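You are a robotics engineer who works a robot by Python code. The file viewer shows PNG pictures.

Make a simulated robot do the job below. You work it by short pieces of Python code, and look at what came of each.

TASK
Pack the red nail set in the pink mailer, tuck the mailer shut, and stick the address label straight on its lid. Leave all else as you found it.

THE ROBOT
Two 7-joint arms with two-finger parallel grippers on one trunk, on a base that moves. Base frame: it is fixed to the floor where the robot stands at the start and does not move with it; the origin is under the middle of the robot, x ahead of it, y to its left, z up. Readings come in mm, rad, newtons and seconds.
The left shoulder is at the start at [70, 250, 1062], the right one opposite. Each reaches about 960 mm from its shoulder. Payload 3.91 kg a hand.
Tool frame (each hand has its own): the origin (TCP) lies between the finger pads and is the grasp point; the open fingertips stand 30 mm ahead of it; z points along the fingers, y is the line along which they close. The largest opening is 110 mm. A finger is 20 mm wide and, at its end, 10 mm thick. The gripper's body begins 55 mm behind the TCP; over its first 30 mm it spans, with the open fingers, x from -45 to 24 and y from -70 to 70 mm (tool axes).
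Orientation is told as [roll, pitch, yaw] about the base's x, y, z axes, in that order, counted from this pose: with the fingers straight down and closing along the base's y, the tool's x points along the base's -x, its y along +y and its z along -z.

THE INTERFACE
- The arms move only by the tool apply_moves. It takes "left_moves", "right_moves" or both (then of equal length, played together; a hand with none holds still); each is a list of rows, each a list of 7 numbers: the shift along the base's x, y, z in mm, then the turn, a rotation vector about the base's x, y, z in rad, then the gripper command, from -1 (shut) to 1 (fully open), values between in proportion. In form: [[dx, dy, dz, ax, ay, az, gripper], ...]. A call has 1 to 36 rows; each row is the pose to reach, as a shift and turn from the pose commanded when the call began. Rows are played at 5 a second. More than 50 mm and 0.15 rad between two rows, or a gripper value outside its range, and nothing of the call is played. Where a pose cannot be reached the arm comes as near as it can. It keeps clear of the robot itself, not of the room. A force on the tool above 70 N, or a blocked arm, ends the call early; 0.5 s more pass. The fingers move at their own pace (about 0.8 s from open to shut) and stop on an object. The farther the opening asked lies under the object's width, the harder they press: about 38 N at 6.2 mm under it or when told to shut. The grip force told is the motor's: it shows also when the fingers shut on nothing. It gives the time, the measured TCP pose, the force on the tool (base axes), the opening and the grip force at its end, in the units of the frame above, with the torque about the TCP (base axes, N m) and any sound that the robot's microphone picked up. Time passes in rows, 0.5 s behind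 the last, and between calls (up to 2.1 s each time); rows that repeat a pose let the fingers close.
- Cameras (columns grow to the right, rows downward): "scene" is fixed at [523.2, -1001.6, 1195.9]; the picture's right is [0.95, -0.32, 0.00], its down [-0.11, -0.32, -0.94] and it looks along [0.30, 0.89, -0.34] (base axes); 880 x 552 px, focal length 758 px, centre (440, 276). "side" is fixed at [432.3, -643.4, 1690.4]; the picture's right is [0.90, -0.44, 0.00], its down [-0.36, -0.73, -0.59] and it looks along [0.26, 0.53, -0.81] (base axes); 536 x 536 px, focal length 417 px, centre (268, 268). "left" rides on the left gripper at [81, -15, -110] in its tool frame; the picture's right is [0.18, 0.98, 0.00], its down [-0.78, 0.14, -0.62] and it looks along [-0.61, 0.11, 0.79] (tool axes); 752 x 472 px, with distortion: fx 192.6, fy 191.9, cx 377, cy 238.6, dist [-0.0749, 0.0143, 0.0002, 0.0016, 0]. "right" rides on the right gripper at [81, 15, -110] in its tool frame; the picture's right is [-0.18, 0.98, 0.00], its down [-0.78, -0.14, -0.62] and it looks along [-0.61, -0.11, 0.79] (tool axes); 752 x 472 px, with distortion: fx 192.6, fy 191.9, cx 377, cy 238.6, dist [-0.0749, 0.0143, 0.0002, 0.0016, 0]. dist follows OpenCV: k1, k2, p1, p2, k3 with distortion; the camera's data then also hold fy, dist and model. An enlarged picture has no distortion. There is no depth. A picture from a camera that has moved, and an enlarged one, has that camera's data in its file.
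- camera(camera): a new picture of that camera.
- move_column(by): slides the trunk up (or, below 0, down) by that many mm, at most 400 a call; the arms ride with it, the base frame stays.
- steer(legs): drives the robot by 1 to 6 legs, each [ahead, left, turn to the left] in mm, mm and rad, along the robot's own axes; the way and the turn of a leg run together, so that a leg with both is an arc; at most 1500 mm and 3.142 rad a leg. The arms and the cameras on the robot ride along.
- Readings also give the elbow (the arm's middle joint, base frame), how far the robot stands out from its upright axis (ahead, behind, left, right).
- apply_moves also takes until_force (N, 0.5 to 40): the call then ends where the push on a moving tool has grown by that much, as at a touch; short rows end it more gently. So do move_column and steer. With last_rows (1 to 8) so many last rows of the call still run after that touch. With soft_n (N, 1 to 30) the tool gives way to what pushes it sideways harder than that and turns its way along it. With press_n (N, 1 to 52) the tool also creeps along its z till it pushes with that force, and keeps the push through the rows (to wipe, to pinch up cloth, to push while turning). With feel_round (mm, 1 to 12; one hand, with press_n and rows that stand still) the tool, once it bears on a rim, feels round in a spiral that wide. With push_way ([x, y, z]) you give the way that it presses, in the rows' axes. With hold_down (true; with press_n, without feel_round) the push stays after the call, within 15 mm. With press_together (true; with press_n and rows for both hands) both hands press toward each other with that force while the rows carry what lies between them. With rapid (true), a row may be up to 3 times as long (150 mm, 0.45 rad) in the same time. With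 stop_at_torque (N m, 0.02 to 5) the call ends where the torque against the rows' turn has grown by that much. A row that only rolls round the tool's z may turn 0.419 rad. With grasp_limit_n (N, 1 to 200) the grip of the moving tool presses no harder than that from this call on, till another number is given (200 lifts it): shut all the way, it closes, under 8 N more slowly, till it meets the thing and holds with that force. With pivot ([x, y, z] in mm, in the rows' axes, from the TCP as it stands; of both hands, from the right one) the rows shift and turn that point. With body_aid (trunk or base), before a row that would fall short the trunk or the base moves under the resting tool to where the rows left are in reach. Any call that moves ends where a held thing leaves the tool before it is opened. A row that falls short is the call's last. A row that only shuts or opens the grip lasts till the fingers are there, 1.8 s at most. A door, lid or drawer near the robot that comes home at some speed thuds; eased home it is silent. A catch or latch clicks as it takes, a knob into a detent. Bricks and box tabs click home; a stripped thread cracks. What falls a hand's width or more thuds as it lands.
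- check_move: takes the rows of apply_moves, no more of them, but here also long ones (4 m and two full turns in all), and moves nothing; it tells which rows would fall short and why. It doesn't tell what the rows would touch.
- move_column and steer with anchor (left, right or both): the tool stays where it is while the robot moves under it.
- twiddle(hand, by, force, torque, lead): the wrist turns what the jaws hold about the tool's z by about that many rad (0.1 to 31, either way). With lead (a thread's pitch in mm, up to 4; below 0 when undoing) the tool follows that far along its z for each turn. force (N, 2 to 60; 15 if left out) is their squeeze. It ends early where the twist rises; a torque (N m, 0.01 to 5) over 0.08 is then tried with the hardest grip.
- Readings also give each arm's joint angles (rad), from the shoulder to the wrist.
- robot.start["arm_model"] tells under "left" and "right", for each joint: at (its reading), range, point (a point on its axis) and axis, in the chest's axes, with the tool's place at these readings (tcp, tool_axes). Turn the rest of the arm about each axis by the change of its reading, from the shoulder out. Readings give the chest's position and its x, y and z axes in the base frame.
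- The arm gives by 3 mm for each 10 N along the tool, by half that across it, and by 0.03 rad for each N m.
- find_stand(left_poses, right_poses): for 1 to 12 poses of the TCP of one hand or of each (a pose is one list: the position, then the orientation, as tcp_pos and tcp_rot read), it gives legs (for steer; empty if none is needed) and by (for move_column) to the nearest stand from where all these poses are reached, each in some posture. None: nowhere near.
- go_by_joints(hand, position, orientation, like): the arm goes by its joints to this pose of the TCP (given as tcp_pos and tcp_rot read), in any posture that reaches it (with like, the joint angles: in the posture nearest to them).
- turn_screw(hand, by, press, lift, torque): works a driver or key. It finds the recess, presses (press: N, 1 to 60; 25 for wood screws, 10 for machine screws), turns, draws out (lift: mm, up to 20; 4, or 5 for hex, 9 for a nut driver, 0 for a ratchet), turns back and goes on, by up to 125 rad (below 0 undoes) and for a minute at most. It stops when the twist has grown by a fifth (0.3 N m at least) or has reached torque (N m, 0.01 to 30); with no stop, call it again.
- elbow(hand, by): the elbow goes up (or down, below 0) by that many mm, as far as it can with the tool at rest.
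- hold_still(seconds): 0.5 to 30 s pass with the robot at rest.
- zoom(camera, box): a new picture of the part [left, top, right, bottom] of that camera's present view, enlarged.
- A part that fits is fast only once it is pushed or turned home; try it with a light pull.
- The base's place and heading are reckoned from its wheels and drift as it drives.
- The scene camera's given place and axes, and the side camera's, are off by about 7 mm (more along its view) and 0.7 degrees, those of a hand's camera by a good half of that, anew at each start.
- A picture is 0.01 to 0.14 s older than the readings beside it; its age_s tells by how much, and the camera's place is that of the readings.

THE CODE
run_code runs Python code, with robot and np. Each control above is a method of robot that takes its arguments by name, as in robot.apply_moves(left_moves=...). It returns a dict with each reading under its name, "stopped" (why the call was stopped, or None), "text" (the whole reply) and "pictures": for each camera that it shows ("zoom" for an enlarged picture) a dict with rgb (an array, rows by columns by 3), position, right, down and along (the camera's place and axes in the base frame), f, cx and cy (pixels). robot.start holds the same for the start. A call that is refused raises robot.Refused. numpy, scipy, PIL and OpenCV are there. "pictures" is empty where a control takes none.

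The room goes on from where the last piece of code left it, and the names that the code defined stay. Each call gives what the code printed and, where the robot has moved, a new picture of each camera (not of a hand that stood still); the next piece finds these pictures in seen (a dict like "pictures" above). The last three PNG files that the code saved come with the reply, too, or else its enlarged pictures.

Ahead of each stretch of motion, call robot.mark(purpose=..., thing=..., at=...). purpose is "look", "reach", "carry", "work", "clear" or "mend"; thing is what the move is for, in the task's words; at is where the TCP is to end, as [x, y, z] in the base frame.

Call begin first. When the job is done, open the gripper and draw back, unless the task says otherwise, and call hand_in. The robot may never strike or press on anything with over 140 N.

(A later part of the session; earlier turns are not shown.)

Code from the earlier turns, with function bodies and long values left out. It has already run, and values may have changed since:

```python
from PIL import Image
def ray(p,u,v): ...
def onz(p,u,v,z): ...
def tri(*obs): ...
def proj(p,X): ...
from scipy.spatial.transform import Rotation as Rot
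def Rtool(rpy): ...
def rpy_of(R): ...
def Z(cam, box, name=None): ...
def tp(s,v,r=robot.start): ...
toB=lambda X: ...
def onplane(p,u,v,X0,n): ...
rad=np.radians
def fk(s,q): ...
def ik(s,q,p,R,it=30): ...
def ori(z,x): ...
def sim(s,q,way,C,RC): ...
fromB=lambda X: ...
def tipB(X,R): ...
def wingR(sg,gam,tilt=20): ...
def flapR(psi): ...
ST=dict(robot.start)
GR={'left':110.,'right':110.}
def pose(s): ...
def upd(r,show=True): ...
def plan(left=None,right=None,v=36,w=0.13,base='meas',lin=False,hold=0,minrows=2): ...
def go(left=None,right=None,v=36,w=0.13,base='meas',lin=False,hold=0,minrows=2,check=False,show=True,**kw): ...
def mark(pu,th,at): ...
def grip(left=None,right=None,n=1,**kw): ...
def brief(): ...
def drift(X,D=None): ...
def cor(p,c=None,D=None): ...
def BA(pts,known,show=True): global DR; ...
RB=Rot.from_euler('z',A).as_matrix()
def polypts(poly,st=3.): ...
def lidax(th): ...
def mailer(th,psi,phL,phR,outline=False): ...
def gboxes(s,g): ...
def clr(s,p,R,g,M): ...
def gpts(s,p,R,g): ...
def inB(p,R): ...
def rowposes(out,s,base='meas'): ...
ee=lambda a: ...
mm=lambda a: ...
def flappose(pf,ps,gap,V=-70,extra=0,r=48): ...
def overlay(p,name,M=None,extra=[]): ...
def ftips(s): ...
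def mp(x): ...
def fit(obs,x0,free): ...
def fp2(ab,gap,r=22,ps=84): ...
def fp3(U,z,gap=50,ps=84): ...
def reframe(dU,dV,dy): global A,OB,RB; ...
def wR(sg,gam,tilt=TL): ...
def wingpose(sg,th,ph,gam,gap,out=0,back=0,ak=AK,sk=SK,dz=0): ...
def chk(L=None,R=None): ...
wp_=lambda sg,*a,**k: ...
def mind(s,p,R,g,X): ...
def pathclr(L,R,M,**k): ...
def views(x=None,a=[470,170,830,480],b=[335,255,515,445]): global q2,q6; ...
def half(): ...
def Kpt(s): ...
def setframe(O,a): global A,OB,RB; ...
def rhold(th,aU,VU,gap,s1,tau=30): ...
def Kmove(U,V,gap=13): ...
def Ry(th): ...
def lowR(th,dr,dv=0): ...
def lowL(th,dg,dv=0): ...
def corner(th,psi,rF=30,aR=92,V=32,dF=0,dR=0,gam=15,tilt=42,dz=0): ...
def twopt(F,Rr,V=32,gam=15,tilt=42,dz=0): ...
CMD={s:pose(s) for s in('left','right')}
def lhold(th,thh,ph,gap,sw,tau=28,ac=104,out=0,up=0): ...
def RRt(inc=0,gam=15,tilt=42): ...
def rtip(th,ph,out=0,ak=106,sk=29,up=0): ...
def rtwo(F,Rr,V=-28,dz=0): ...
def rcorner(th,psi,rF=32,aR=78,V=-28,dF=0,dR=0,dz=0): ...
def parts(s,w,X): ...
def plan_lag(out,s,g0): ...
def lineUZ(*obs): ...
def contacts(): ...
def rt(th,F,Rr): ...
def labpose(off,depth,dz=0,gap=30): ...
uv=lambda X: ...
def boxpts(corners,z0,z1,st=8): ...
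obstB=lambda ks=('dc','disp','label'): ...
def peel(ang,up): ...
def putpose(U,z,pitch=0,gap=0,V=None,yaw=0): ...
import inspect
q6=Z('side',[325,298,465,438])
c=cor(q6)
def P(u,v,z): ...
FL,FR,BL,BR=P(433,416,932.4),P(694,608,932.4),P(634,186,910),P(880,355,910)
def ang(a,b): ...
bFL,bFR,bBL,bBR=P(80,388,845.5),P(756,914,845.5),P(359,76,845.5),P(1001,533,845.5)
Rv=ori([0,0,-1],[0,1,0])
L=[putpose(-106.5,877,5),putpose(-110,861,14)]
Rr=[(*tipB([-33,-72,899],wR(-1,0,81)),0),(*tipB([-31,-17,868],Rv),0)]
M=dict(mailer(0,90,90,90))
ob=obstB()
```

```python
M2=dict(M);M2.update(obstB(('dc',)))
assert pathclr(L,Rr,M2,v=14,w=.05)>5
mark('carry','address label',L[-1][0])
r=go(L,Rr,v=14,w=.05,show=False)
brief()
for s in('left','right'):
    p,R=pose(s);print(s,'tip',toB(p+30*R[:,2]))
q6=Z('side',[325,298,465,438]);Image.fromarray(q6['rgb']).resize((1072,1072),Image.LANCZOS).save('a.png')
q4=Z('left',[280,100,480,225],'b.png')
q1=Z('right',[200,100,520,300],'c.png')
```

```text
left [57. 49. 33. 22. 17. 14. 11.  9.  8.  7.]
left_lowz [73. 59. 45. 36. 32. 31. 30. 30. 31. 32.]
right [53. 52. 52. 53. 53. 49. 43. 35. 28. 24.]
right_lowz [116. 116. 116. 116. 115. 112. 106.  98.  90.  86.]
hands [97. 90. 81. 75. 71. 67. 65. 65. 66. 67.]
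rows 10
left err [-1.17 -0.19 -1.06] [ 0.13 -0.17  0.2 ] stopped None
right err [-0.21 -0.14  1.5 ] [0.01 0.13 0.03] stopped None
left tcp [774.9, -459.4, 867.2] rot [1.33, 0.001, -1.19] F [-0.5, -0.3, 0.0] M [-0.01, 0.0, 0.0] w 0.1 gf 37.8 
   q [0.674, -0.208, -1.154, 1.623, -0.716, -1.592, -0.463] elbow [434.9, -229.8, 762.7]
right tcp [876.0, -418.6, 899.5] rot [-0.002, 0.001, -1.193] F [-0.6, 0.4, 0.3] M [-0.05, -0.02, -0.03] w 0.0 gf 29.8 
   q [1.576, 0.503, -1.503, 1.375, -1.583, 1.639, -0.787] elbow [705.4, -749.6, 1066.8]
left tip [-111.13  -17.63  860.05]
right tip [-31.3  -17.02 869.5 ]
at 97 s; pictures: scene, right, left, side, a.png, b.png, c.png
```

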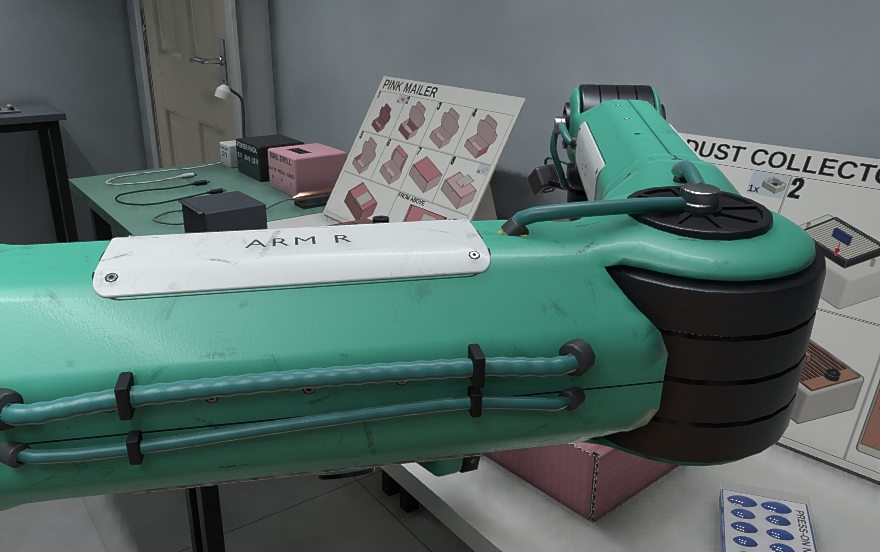

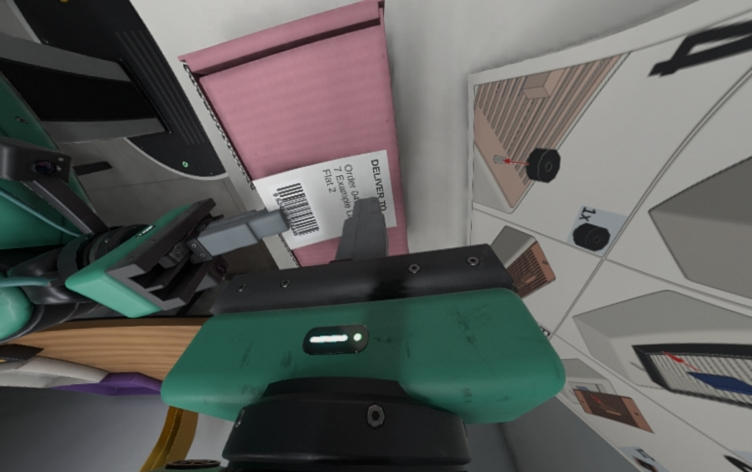

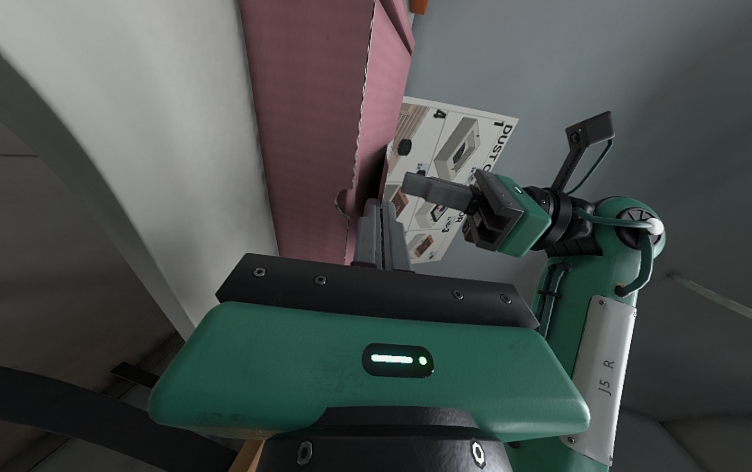

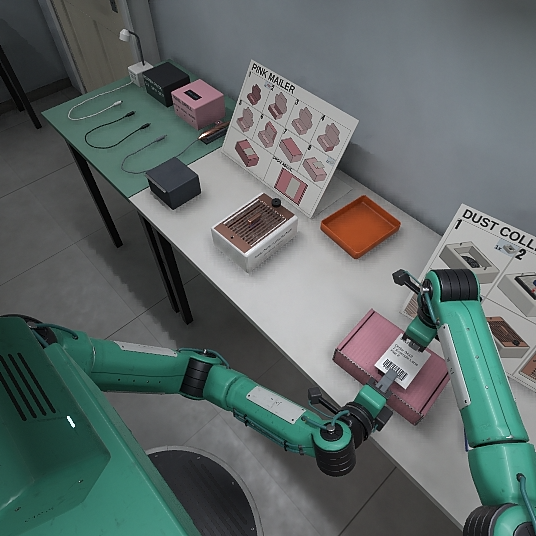

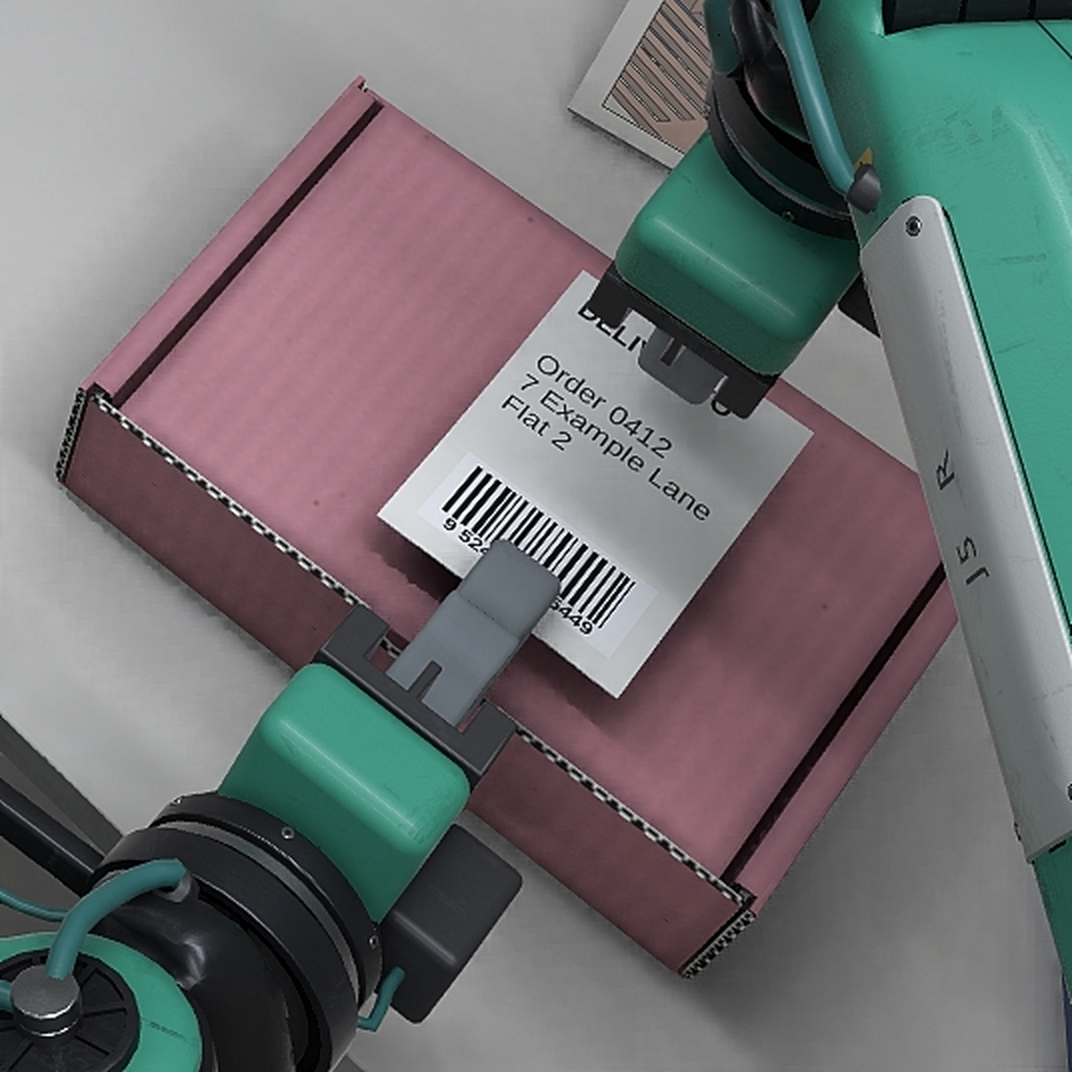

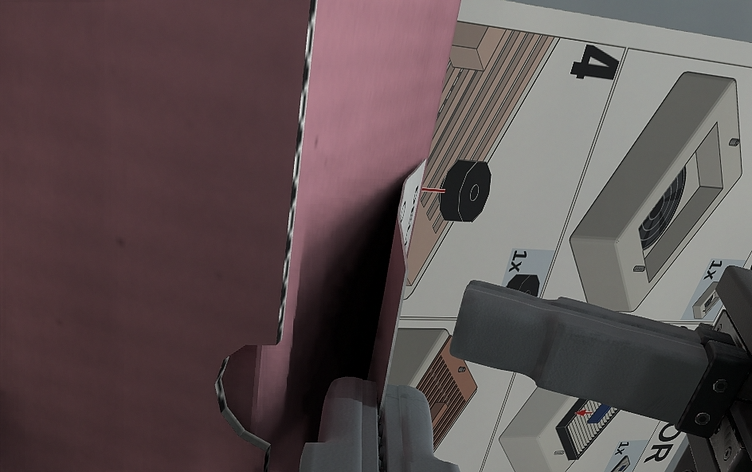

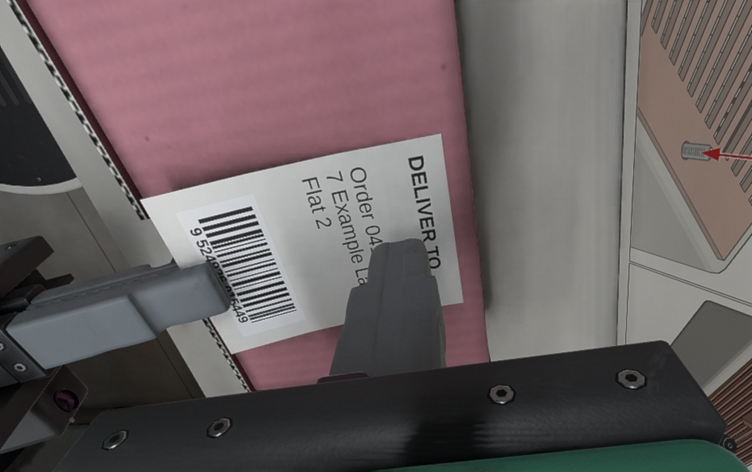

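```python
c=cor(q6)
FL,FR,BL,BR=P(377,515,863.6),P(618,698,863.6),P(583,270,845.5),P(813,432,845.5)
print(FL,FR,BL,BR,ang(FL,FR),ang(BL,BR))
print(np.degrees(np.arctan2(*(BL-FL)[[1,0]])),np.degrees(np.arctan2(*(BR-FR)[[1,0]])))
```

```text
[-123.44   23.39  863.6 ] [-123.23  -52.52  863.6 ] [ -9.51  23.48 845.5 ] [ -9.46 -52.28 845.5 ] (np.float64(0.15938690492792423), np.float64(75.91446743726458)) (np.float64(0.03835532059444175), np.float64(75.75930646565054))
0.04143173472062908 0.11949155061377954
at 97 s; pictures: none, as the robot has not moved
```

```python
Rr=[(*tipB([-30,-15.5,841],Rv),0)]
mark('work','address label',Rr[-1][0])
r=go(None,Rr,v=8,show=False,hold=1)
brief()
for s in('left','right'):
    p,R=pose(s);print(s,'tip',toB(p+30*R[:,2]))
print([l for l in r['text'].split('\n') if 'sound' in l.lower() or 'click' in l.lower()])
q6=Z('side',[325,298,465,438]);Image.fromarray(q6['rgb']).resize((1072,1072),Image.LANCZOS).save('a.png')
q4=Z('left',[280,100,480,225],'b.png')
q1=Z('right',[200,100,520,300],'c.png')
```

```text
rows 6
right err [-0.48  1.3   4.5 ] [ 0.12 -0.14 -0.08] stopped None
left tcp [775.0, -459.3, 867.3] rot [1.33, 0.001, -1.19] F [2.3, -0.1, 0.2] M [0.02, 0.02, 0.02] w 0.1 gf 37.2 
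   q [0.675, -0.208, -1.152, 1.621, -0.716, -1.59, -0.463] elbow [437.0, -228.9, 766.7]
right tcp [876.1, -415.4, 875.5] rot [0.003, 0.001, -1.195] F [-0.6, -1.0, 9.2] M [-0.04, -0.04, 0.01] w 0.0 gf 29.1 
   q [1.543, 0.497, -1.515, 1.37, -1.607, 1.604, -0.789] elbow [707.1, -746.8, 1053.3]
left tip [-111.    -17.58  860.15]
right tip [-29.88 -14.08 845.5 ]
[]
at 99 s; pictures: scene, right, side, a.png, b.png, c.png
```

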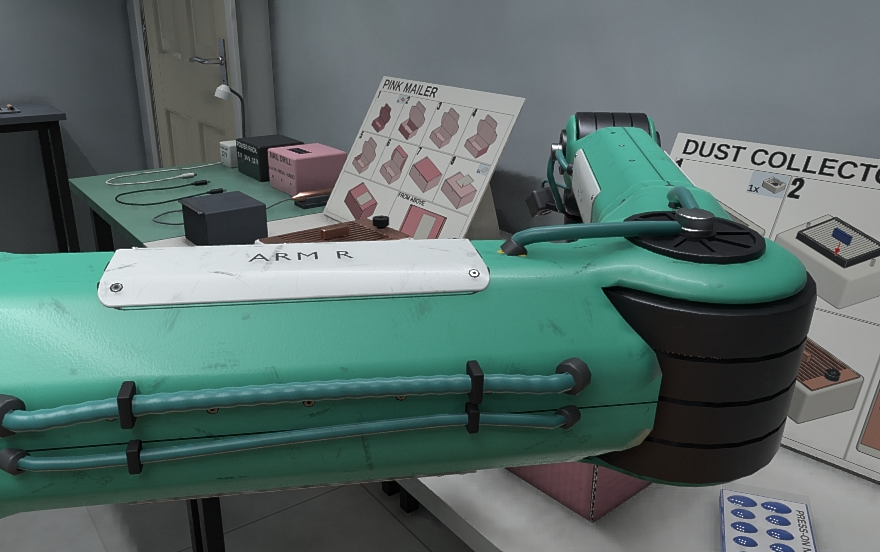

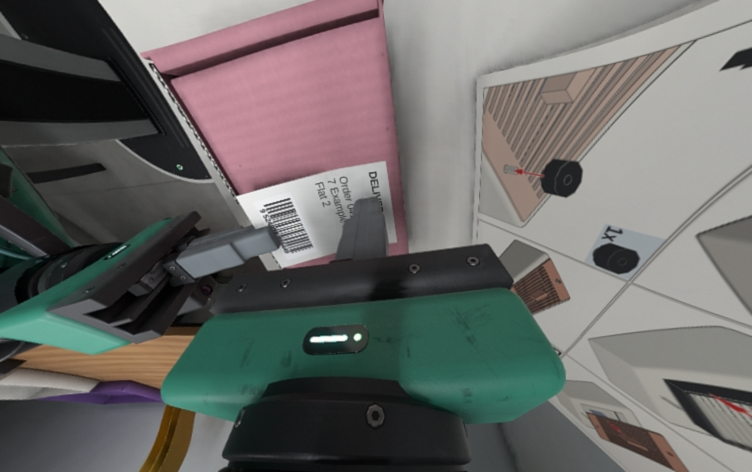

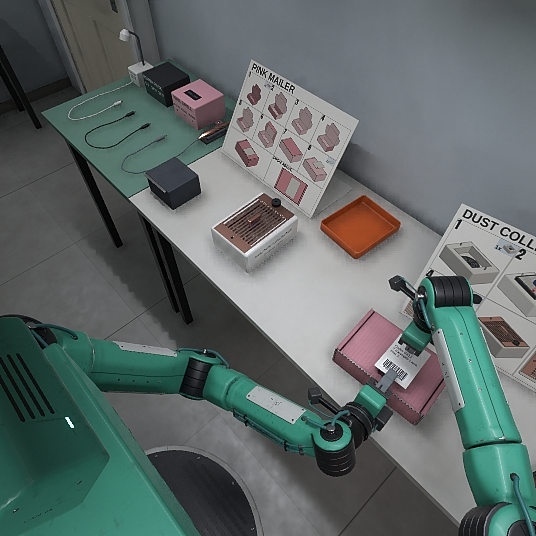

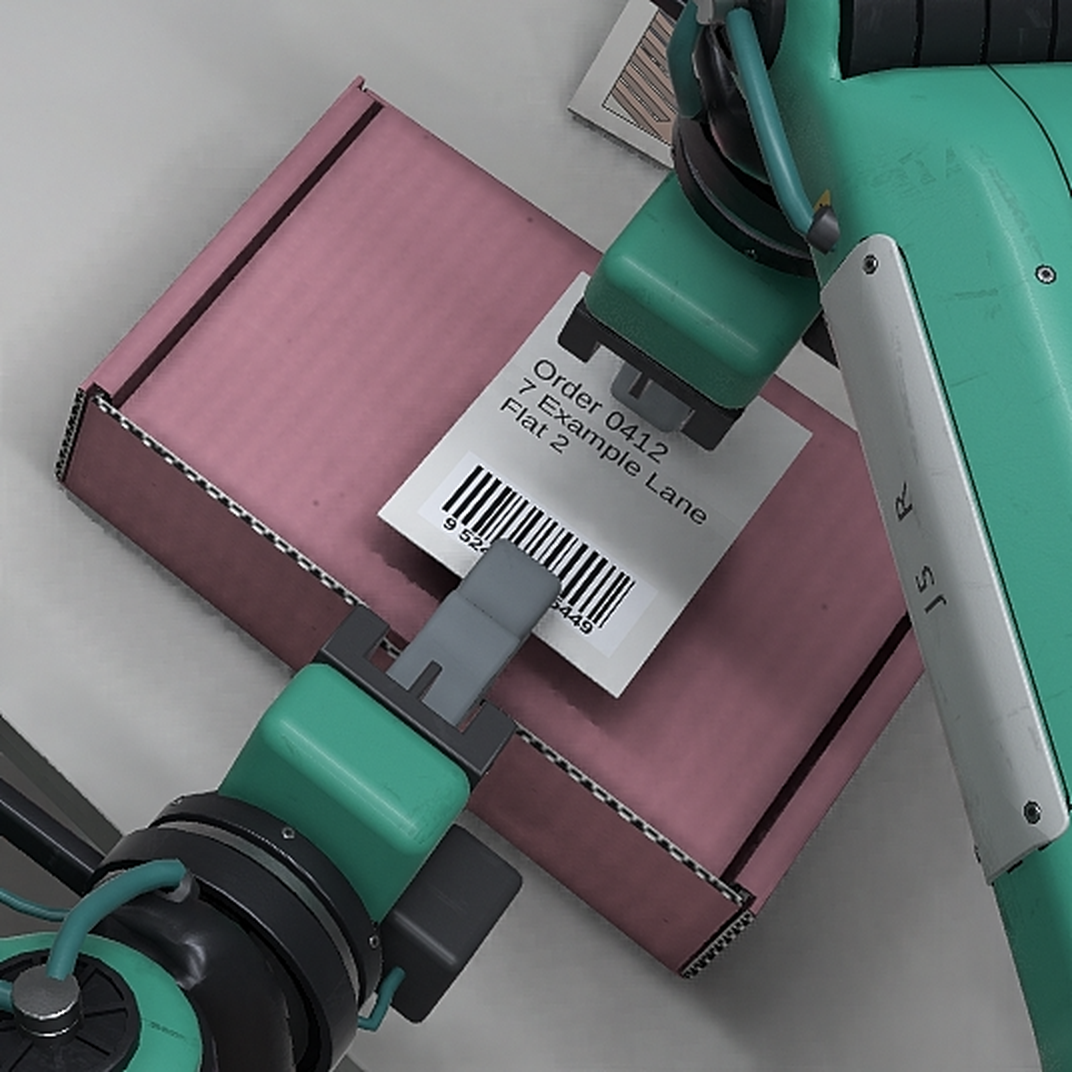

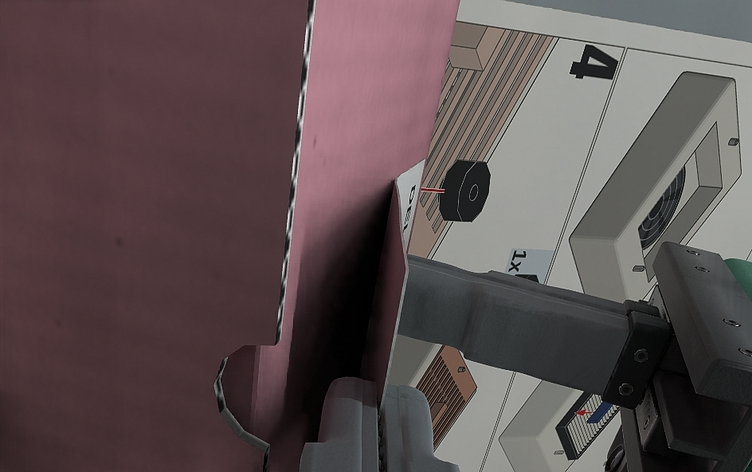

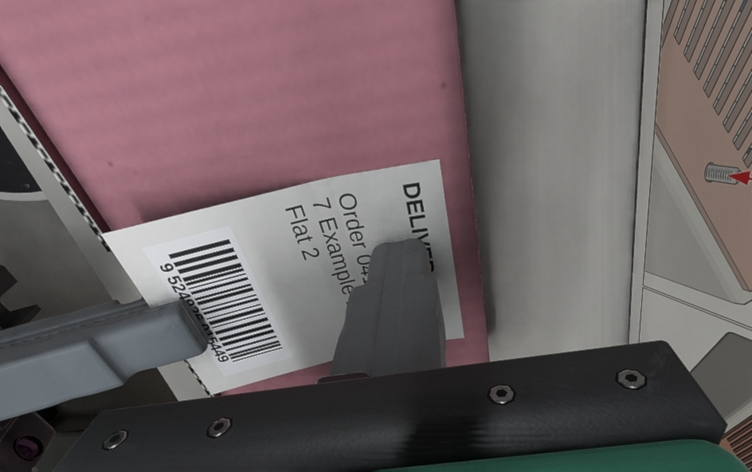

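```python
L=[putpose(-128,866,14,gap=12,V=-17.6),putpose(-152,875,14,gap=18,V=-17.6),putpose(-210,897,14,gap=70,V=-17.6)]
chk(L)
g0=GR['left'];GR['left']=8
print(pathclr(L,None,M,v=16))
out,end=plan(L,None,v=16);GR['left']=g0
print(np.array(out['left_moves']).round(2))
print(mind('left',*pose('left'),8,np.vstack(list(M.values()))) if False else '')
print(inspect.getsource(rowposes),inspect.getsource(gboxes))
```

```text
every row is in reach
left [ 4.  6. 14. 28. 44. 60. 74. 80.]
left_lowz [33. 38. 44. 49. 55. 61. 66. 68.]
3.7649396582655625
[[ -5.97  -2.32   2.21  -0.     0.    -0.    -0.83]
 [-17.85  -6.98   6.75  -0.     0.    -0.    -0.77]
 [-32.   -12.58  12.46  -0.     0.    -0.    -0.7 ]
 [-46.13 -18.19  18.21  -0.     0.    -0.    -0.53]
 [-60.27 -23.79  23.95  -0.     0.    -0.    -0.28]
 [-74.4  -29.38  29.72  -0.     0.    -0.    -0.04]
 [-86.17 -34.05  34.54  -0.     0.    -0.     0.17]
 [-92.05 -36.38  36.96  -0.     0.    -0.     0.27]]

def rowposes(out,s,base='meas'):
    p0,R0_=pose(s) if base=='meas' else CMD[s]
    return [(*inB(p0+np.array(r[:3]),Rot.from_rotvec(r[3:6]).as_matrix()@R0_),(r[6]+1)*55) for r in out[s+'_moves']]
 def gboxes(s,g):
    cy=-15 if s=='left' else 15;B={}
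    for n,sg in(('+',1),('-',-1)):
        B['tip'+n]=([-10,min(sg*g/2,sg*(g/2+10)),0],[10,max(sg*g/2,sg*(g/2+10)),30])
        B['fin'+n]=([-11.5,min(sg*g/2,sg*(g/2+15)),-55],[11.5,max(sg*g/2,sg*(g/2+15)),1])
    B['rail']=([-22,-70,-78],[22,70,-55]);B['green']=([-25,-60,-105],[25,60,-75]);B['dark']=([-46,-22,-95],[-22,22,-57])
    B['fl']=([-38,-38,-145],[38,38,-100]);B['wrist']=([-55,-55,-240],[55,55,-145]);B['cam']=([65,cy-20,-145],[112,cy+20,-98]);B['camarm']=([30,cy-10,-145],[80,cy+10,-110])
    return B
at 99 s; pictures: scene, side
```

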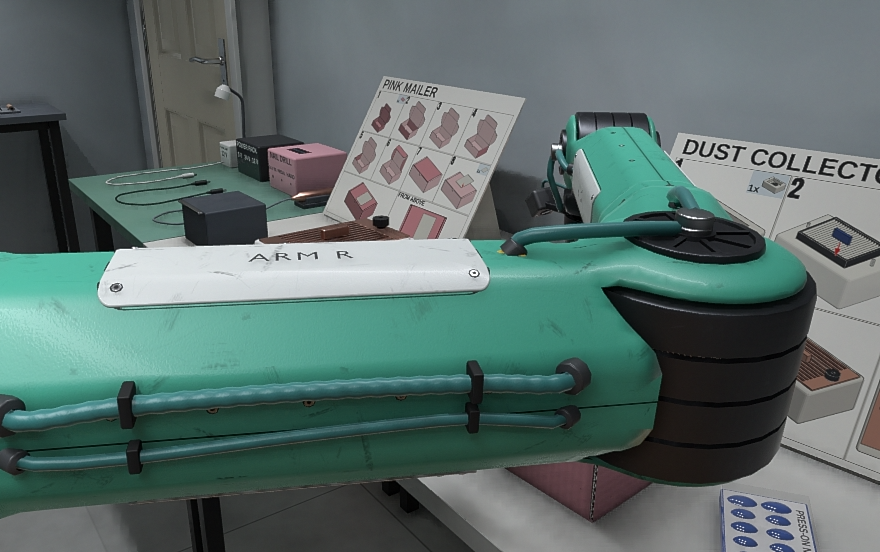

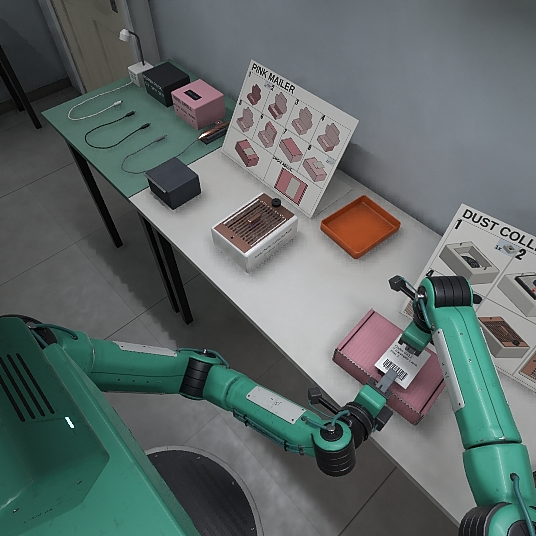

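```python
mark('clear','address label',L[-1][0])
r=grip(left=8)
print(ST['left_grip_width'],ST['left_contact_force'],r['stopped'])
assert ST['left_grip_width']>4
r=go(L,None,v=16,show=False)
brief()
for s in('left','right'):
    p,R=pose(s);print(s,'tip',toB(p+30*R[:,2]))
q6=Z('side',[325,298,465,438]);Image.fromarray(q6['rgb']).resize((1072,1072),Image.LANCZOS).save('a.png')
q4=Z('left',[280,80,480,205],'b.png')
q1=Z('right',[200,100,520,300],'c.png')
```

```text
8.0 [1.0, -0.1, -0.2] None
rows 8
left err [-0.05  1.48 -0.66] [-0.06  0.31 -0.08] stopped None
left tcp [682.9, -494.2, 903.6] rot [1.321, 0.001, -1.195] F [-0.2, 0.5, 0.6] M [-0.01, 0.02, -0.02] w 70.3 gf 0.0 
   q [0.7, -0.244, -1.309, 1.815, -0.726, -1.873, -0.496] elbow [440.3, -241.9, 772.9]
right tcp [876.2, -415.3, 875.5] rot [0.002, -0.002, -1.193] F [-0.8, -1.6, 9.9] M [-0.05, 0.02, 0.0] w 0.0 gf 30.1 
   q [1.541, 0.497, -1.515, 1.368, -1.607, 1.602, -0.791] elbow [706.0, -748.1, 1054.8]
left tip [-209.54  -16.24  896.18]
right tip [-29.78 -14.12 845.5 ]
at 102 s; pictures: scene, left, side, a.png, b.png, c.png
```

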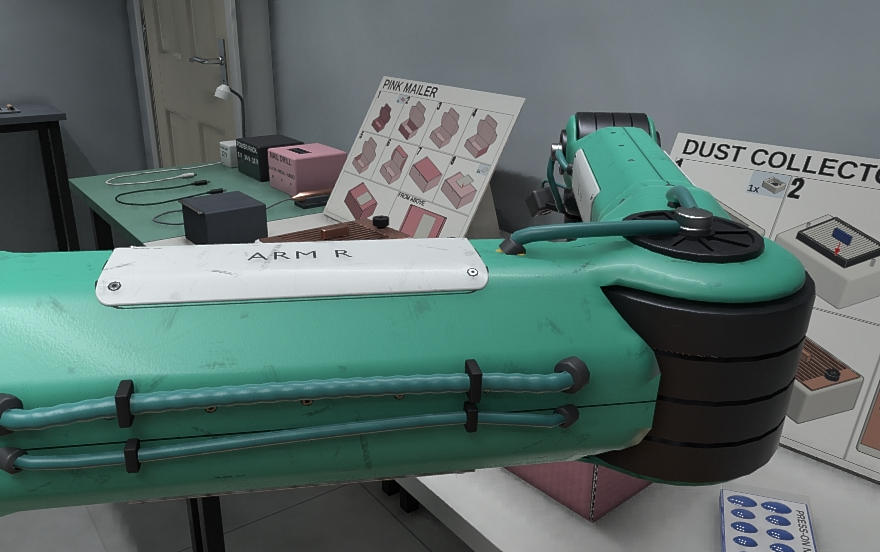

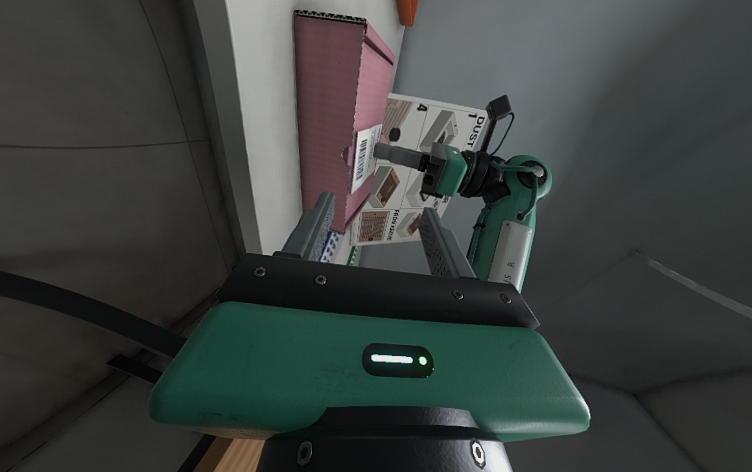

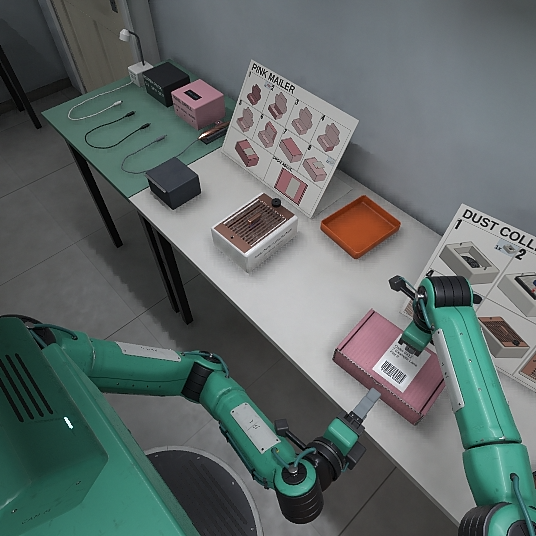

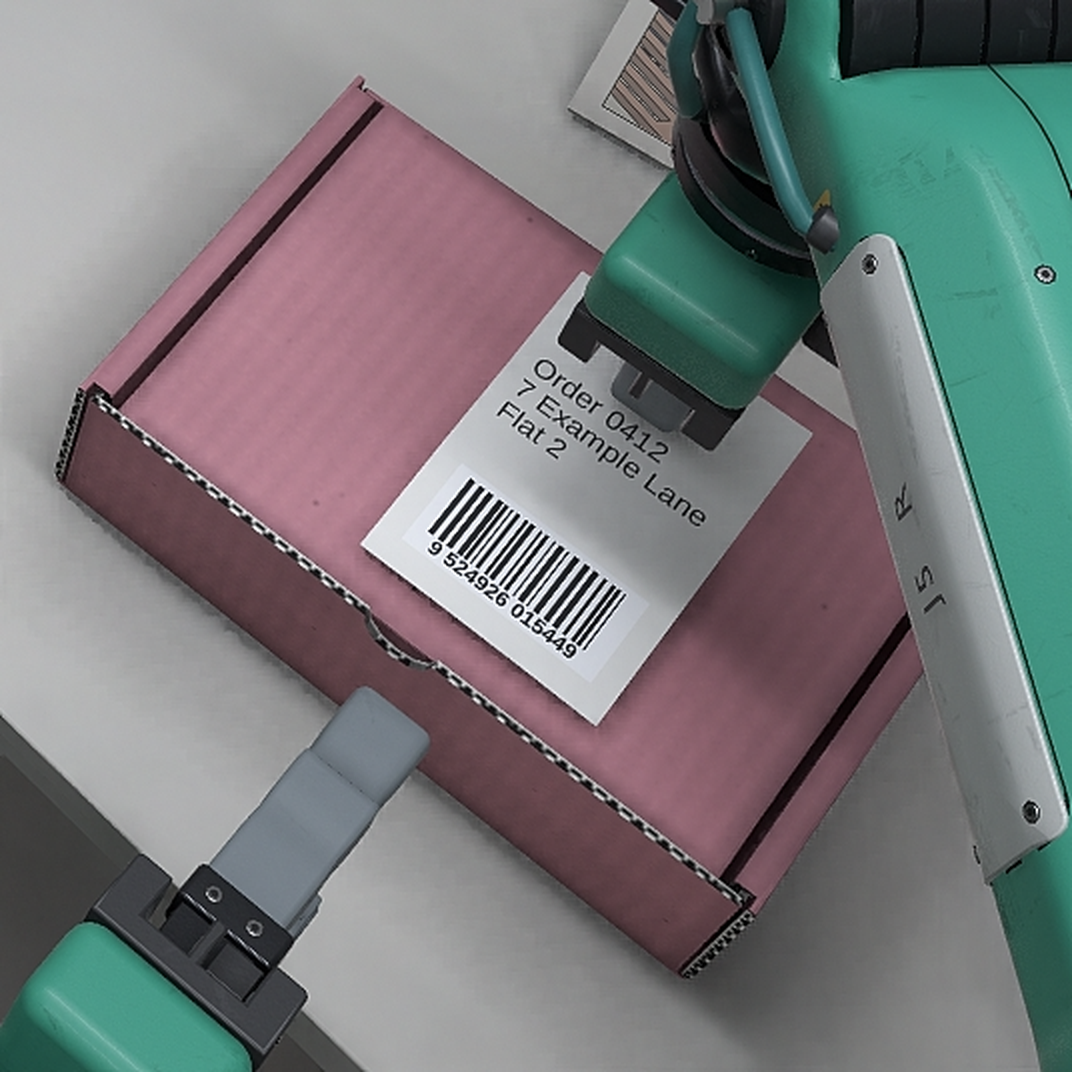

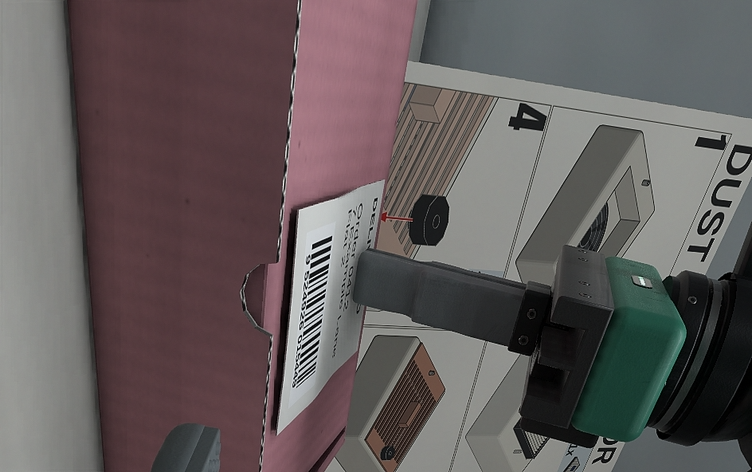

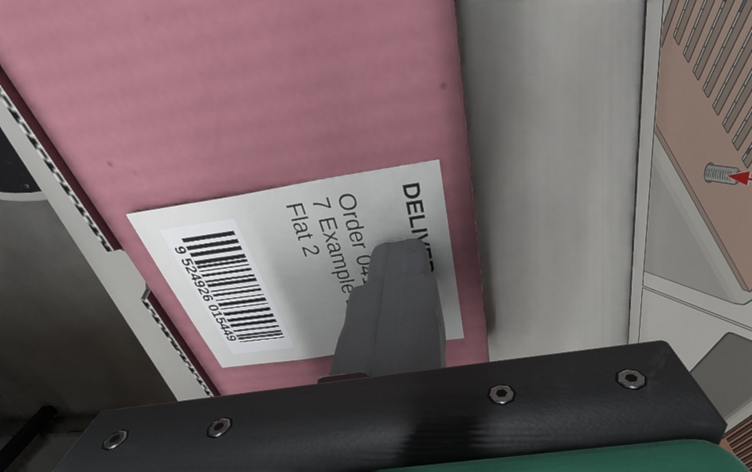

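```python
def tipR():
    p,R=pose('right');return toB(p+30*R[:,2])
def dab(U,V,z,gap=0,up=858,hold=2,v=8):
    t=tipR();d=np.array([U,V])-t[:2]
    W=[(*tipB([*(t[:2]),up-5],Rv),GR['right']),(*tipB([*(t[:2]+.5*d),up+1],Rv),(GR['right']+gap)/2),(*tipB([U,V,up-5],Rv),gap),(*tipB([U,V,z],Rv),gap)]
    mark('work','address label',W[-1][0])
    r=go(None,W,v=v,show=False,hold=hold)
    print('tip',tipR(),'F',ST['right_contact_force'],'w',ST['right_grip_width'],[l for l in r['text'].split('\n') if 'sound' in l.lower() or 'click' in l.lower()])
    return r
r=dab(-68,-15,839.5)
q4=Z('left',[310,105,430,205],'a.png')
assert not r['stopped']
r=dab(-106,-15,838.5)
q6=Z('side',[325,298,465,438]);Image.fromarray(q6['rgb']).resize((1072,1072),Image.LANCZOS).save('c.png')
q4=Z('left',[310,105,430,205],'b.png')
```

```text
rows 11
right err [-0.77  0.53  4.8 ] [ 0.28 -0.38 -0.03] stopped None
tip [-68.28 -14.16 844.3 ] F [-0.1, -1.7, 19.1] w 0.0 []
rows 12
right err [-1.44 -0.57  4.9 ] [-0.18 -0.32 -0.14] stopped None
tip [-107.43  -15.15  843.4 ] F [-0.4, -4.4, 30.0] w 0.0 []
at 106 s; pictures: scene, right, side, a.png, c.png, b.png
```

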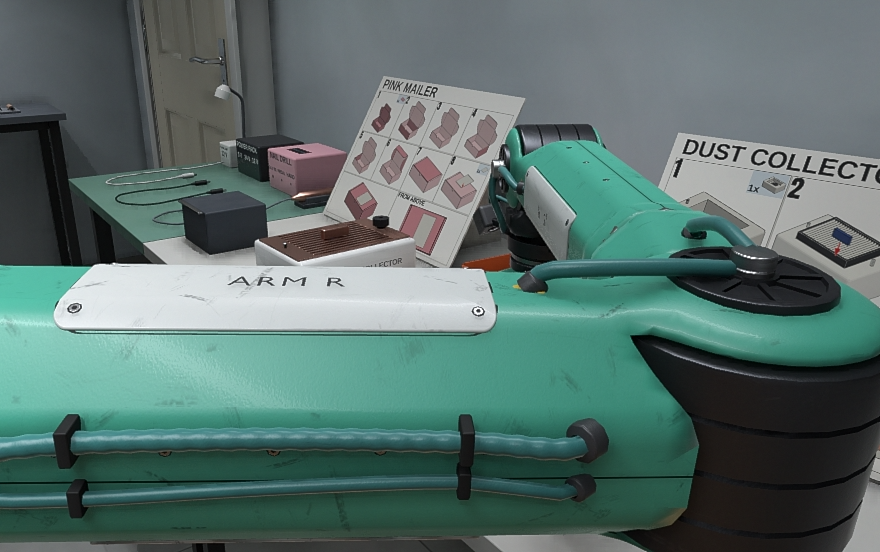

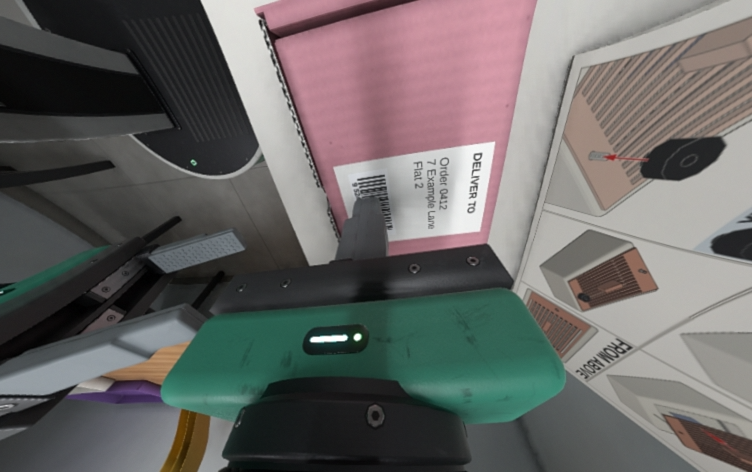

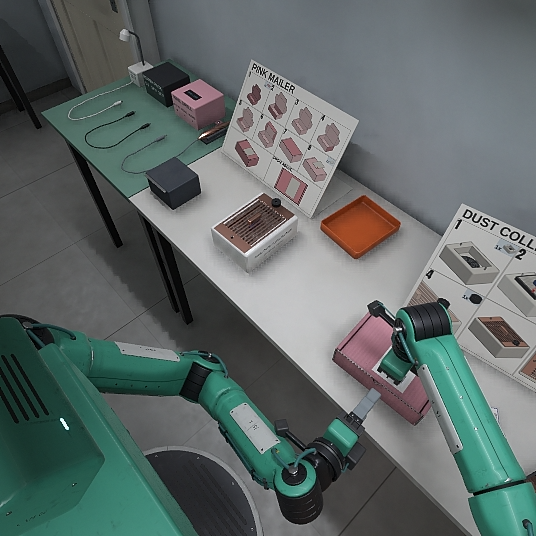

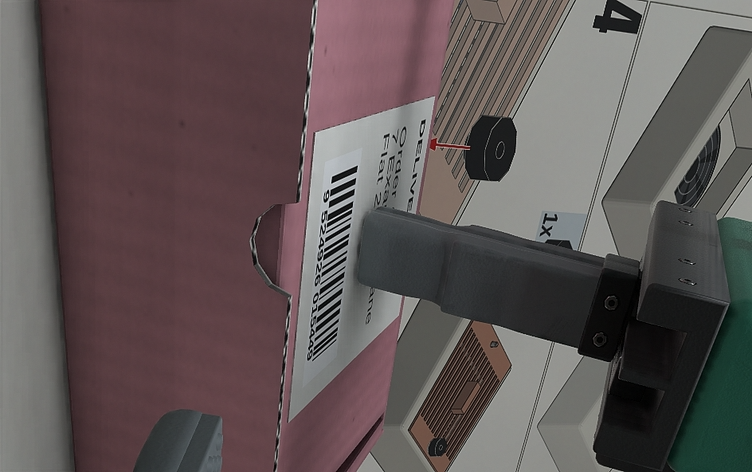

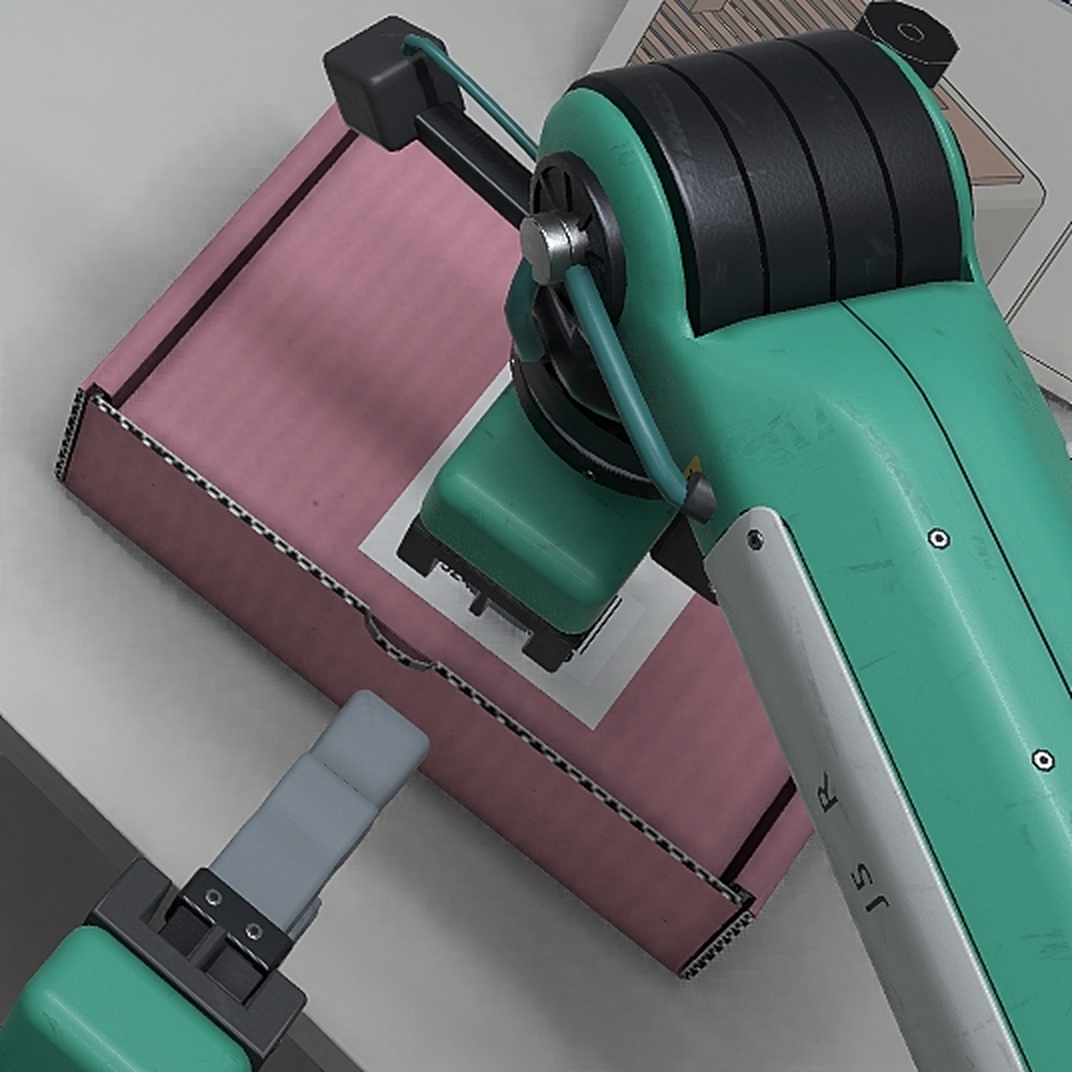

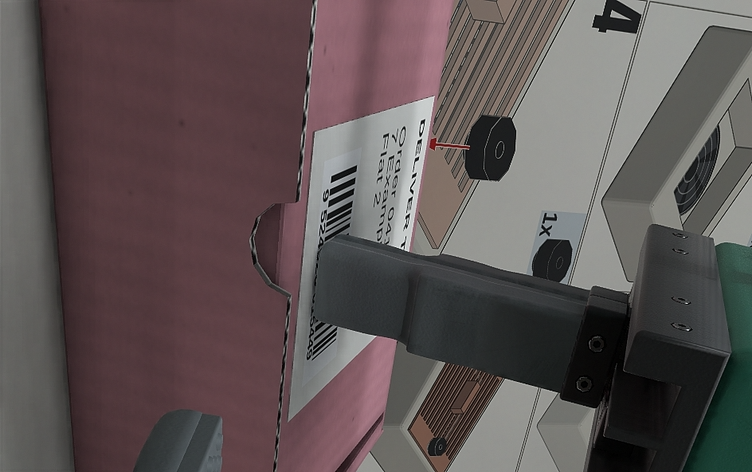

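```python
CMD['right']=tipB([-105.9,-17.2,829.2],Rv)
Rt=Rot.from_euler('y',-rad(1.55)).as_matrix()@Rv
print(Rt[:,1])   # closing axis should rise toward +U
assert Rt[0,1]*Rt[2,1]>0
W=[(*tipB([-106,-16,854],Rv),0),(*tipB([-90,-5,864],Rt),55),(*tipB([-70,7,861],Rt),80),(*tipB([-67.5,8,850],Rt),80),(*tipB([-67.5,8,836.4],Rt),80)]
out,end=plan(None,W,v=9,base='cmd',hold=1)
print(np.array([[*toB(CMD['right'][0]+np.array(r_[:3]))-[0,0,30],(r_[6]+1)*55] for r_ in out['right_moves']]).round(1))
mark('work','address label',W[-1][0])
r=go(None,W,v=9,base='cmd',hold=1,show=False)
print('tip',tipR(),'F',ST['right_contact_force'],'M',ST['right_moment'],'w',ST['right_grip_width'])
q4=Z('left',[310,105,430,205],'b.png')
q1=Z('right',[200,100,520,300],'c.png')
```

```text
[1.   0.   0.03]
[[-105.9  -17.2  833.9    0. ]
 [-106.   -16.9  842.4    0. ]
 [-106.   -16.4  850.7    0. ]
 [-104.9  -14.9  856.9   11.5]
 [ -97.9   -9.8  862.1   34.8]
 [ -89.9   -4.4  864.    56.3]
 [ -81.1    1.1  863.4   65.8]
 [ -73.     5.9  862.    75.4]
 [ -69.4    7.6  857.6   80. ]
 [ -68.3    8.   847.7   80. ]
 [ -68.3    8.   840.2   80. ]
 [ -68.3    8.   836.4   80. ]
 [ -68.3    8.   836.4   80. ]]
rows 13
right err [-0.61  2.06  7.81] [ 0.07 -0.34 -0.2 ] stopped None
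tip [-67.13  10.11 844.22] F [-2.1, -0.9, 16.6] M [0.14, -0.31, -0.04] w 79.9
at 109 s; pictures: scene, right, side, b.png, c.png
```

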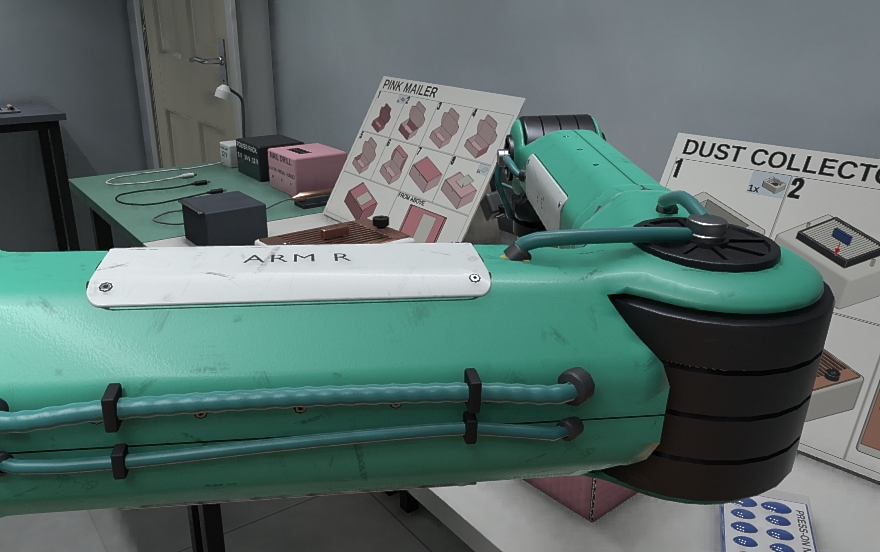

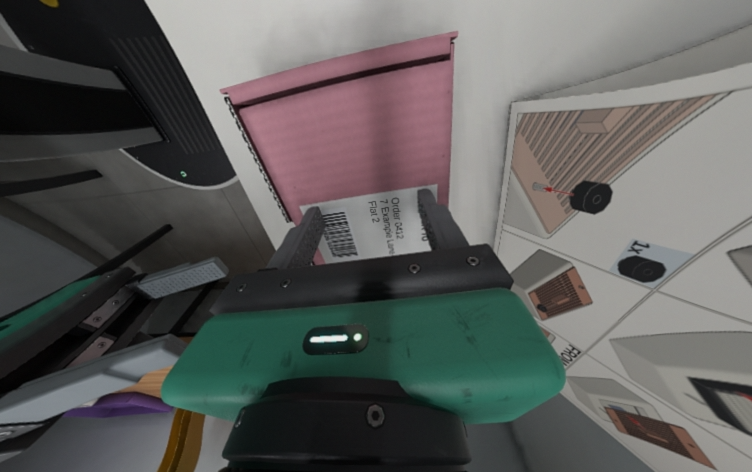

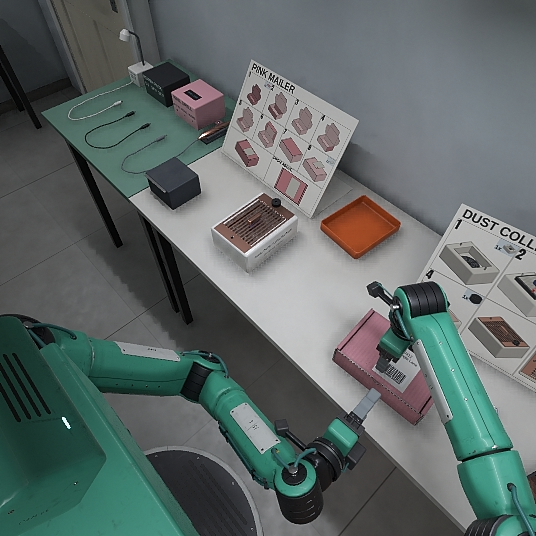

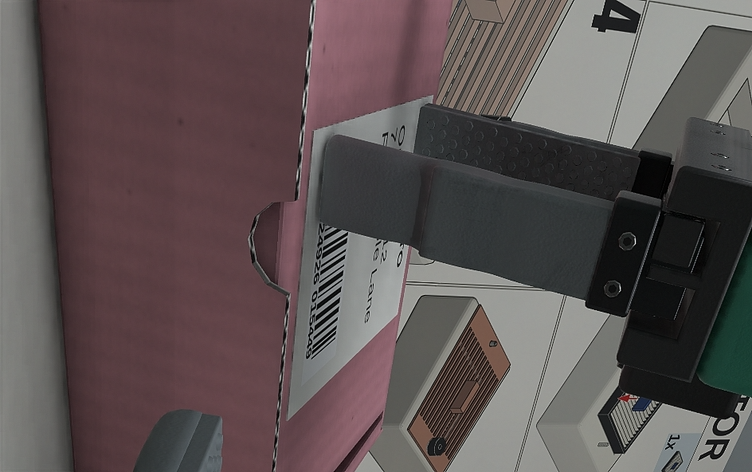

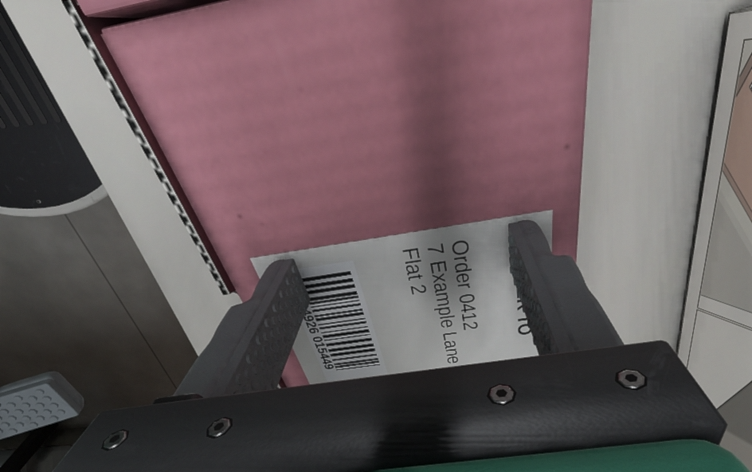

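```python
W=[(*tipB([-67.5,8,853],Rt),80),(*tipB([-67.5,-15,860],Rt),80),(*tipB([-67.5,-39,853],Rt),80),(*tipB([-67.5,-39,836.4],Rt),80)]
mark('work','address label',W[-1][0])
r=go(None,W,v=9,base='cmd',hold=1,show=False)
print('tip',tipR(),'F',ST['right_contact_force'],'M',ST['right_moment'],'w',ST['right_grip_width'])
assert not r['stopped'] and ST['right_contact_force'][2]>8
W=[(*tipB([-67.5,-39,868],Rt),80),(*tipB([-85,-135,955],wR(-1,0,80)),80)]
pathclr(None,W,M2,v=24,base='cmd')
mark('clear','pink mailer',W[-1][0])
r=go(None,W,v=24,base='cmd',show=False)
brief()
q6=Z('side',[325,298,465,438]);Image.fromarray(q6['rgb']).resize((1072,1072),Image.LANCZOS).save('a.png')
q4=Z('left',[310,105,430,205],'b.png')
q1=Z('right',[230,40,490,230],'c.png')
```

```text
rows 12
right err [-2.02  2.66  7.11] [ 0.13 -0.32 -0.14] stopped None
tip [-68.22 -35.79 843.52] F [-1.8, -0.4, 17.7] M [0.23, -0.4, -0.07] w 80.1
right [  1.  19.  37.  54.  70.  84.  96. 107. 112.]
right_lowz [ 63.  82. 100. 117. 133. 147. 160. 168. 172.]
rows 9
right err [-1.09  0.9  -0.44] [-0.41  0.32 -0.06] stopped None
left tcp [683.4, -494.9, 902.5] rot [1.321, 0.001, -1.197] F [0.0, 0.0, -0.1] M [-0.01, 0.0, 0.03] w 70.3 gf 0.0 
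   q [0.7, -0.244, -1.309, 1.815, -0.726, -1.871, -0.496] elbow [441.3, -242.1, 773.2]
right tcp [870.3, -552.0, 984.1] rot [-0.008, 0.17, -1.196] F [0.0, 0.2, -0.3] M [0.03, 0.0, -0.01] w 80.2 gf 0.0 
   q [1.646, 0.824, -1.395, 1.511, -1.393, 1.709, -0.935] elbow [661.2, -868.7, 1088.0]
at 114 s; pictures: scene, right, side, a.png, b.png, c.png
```

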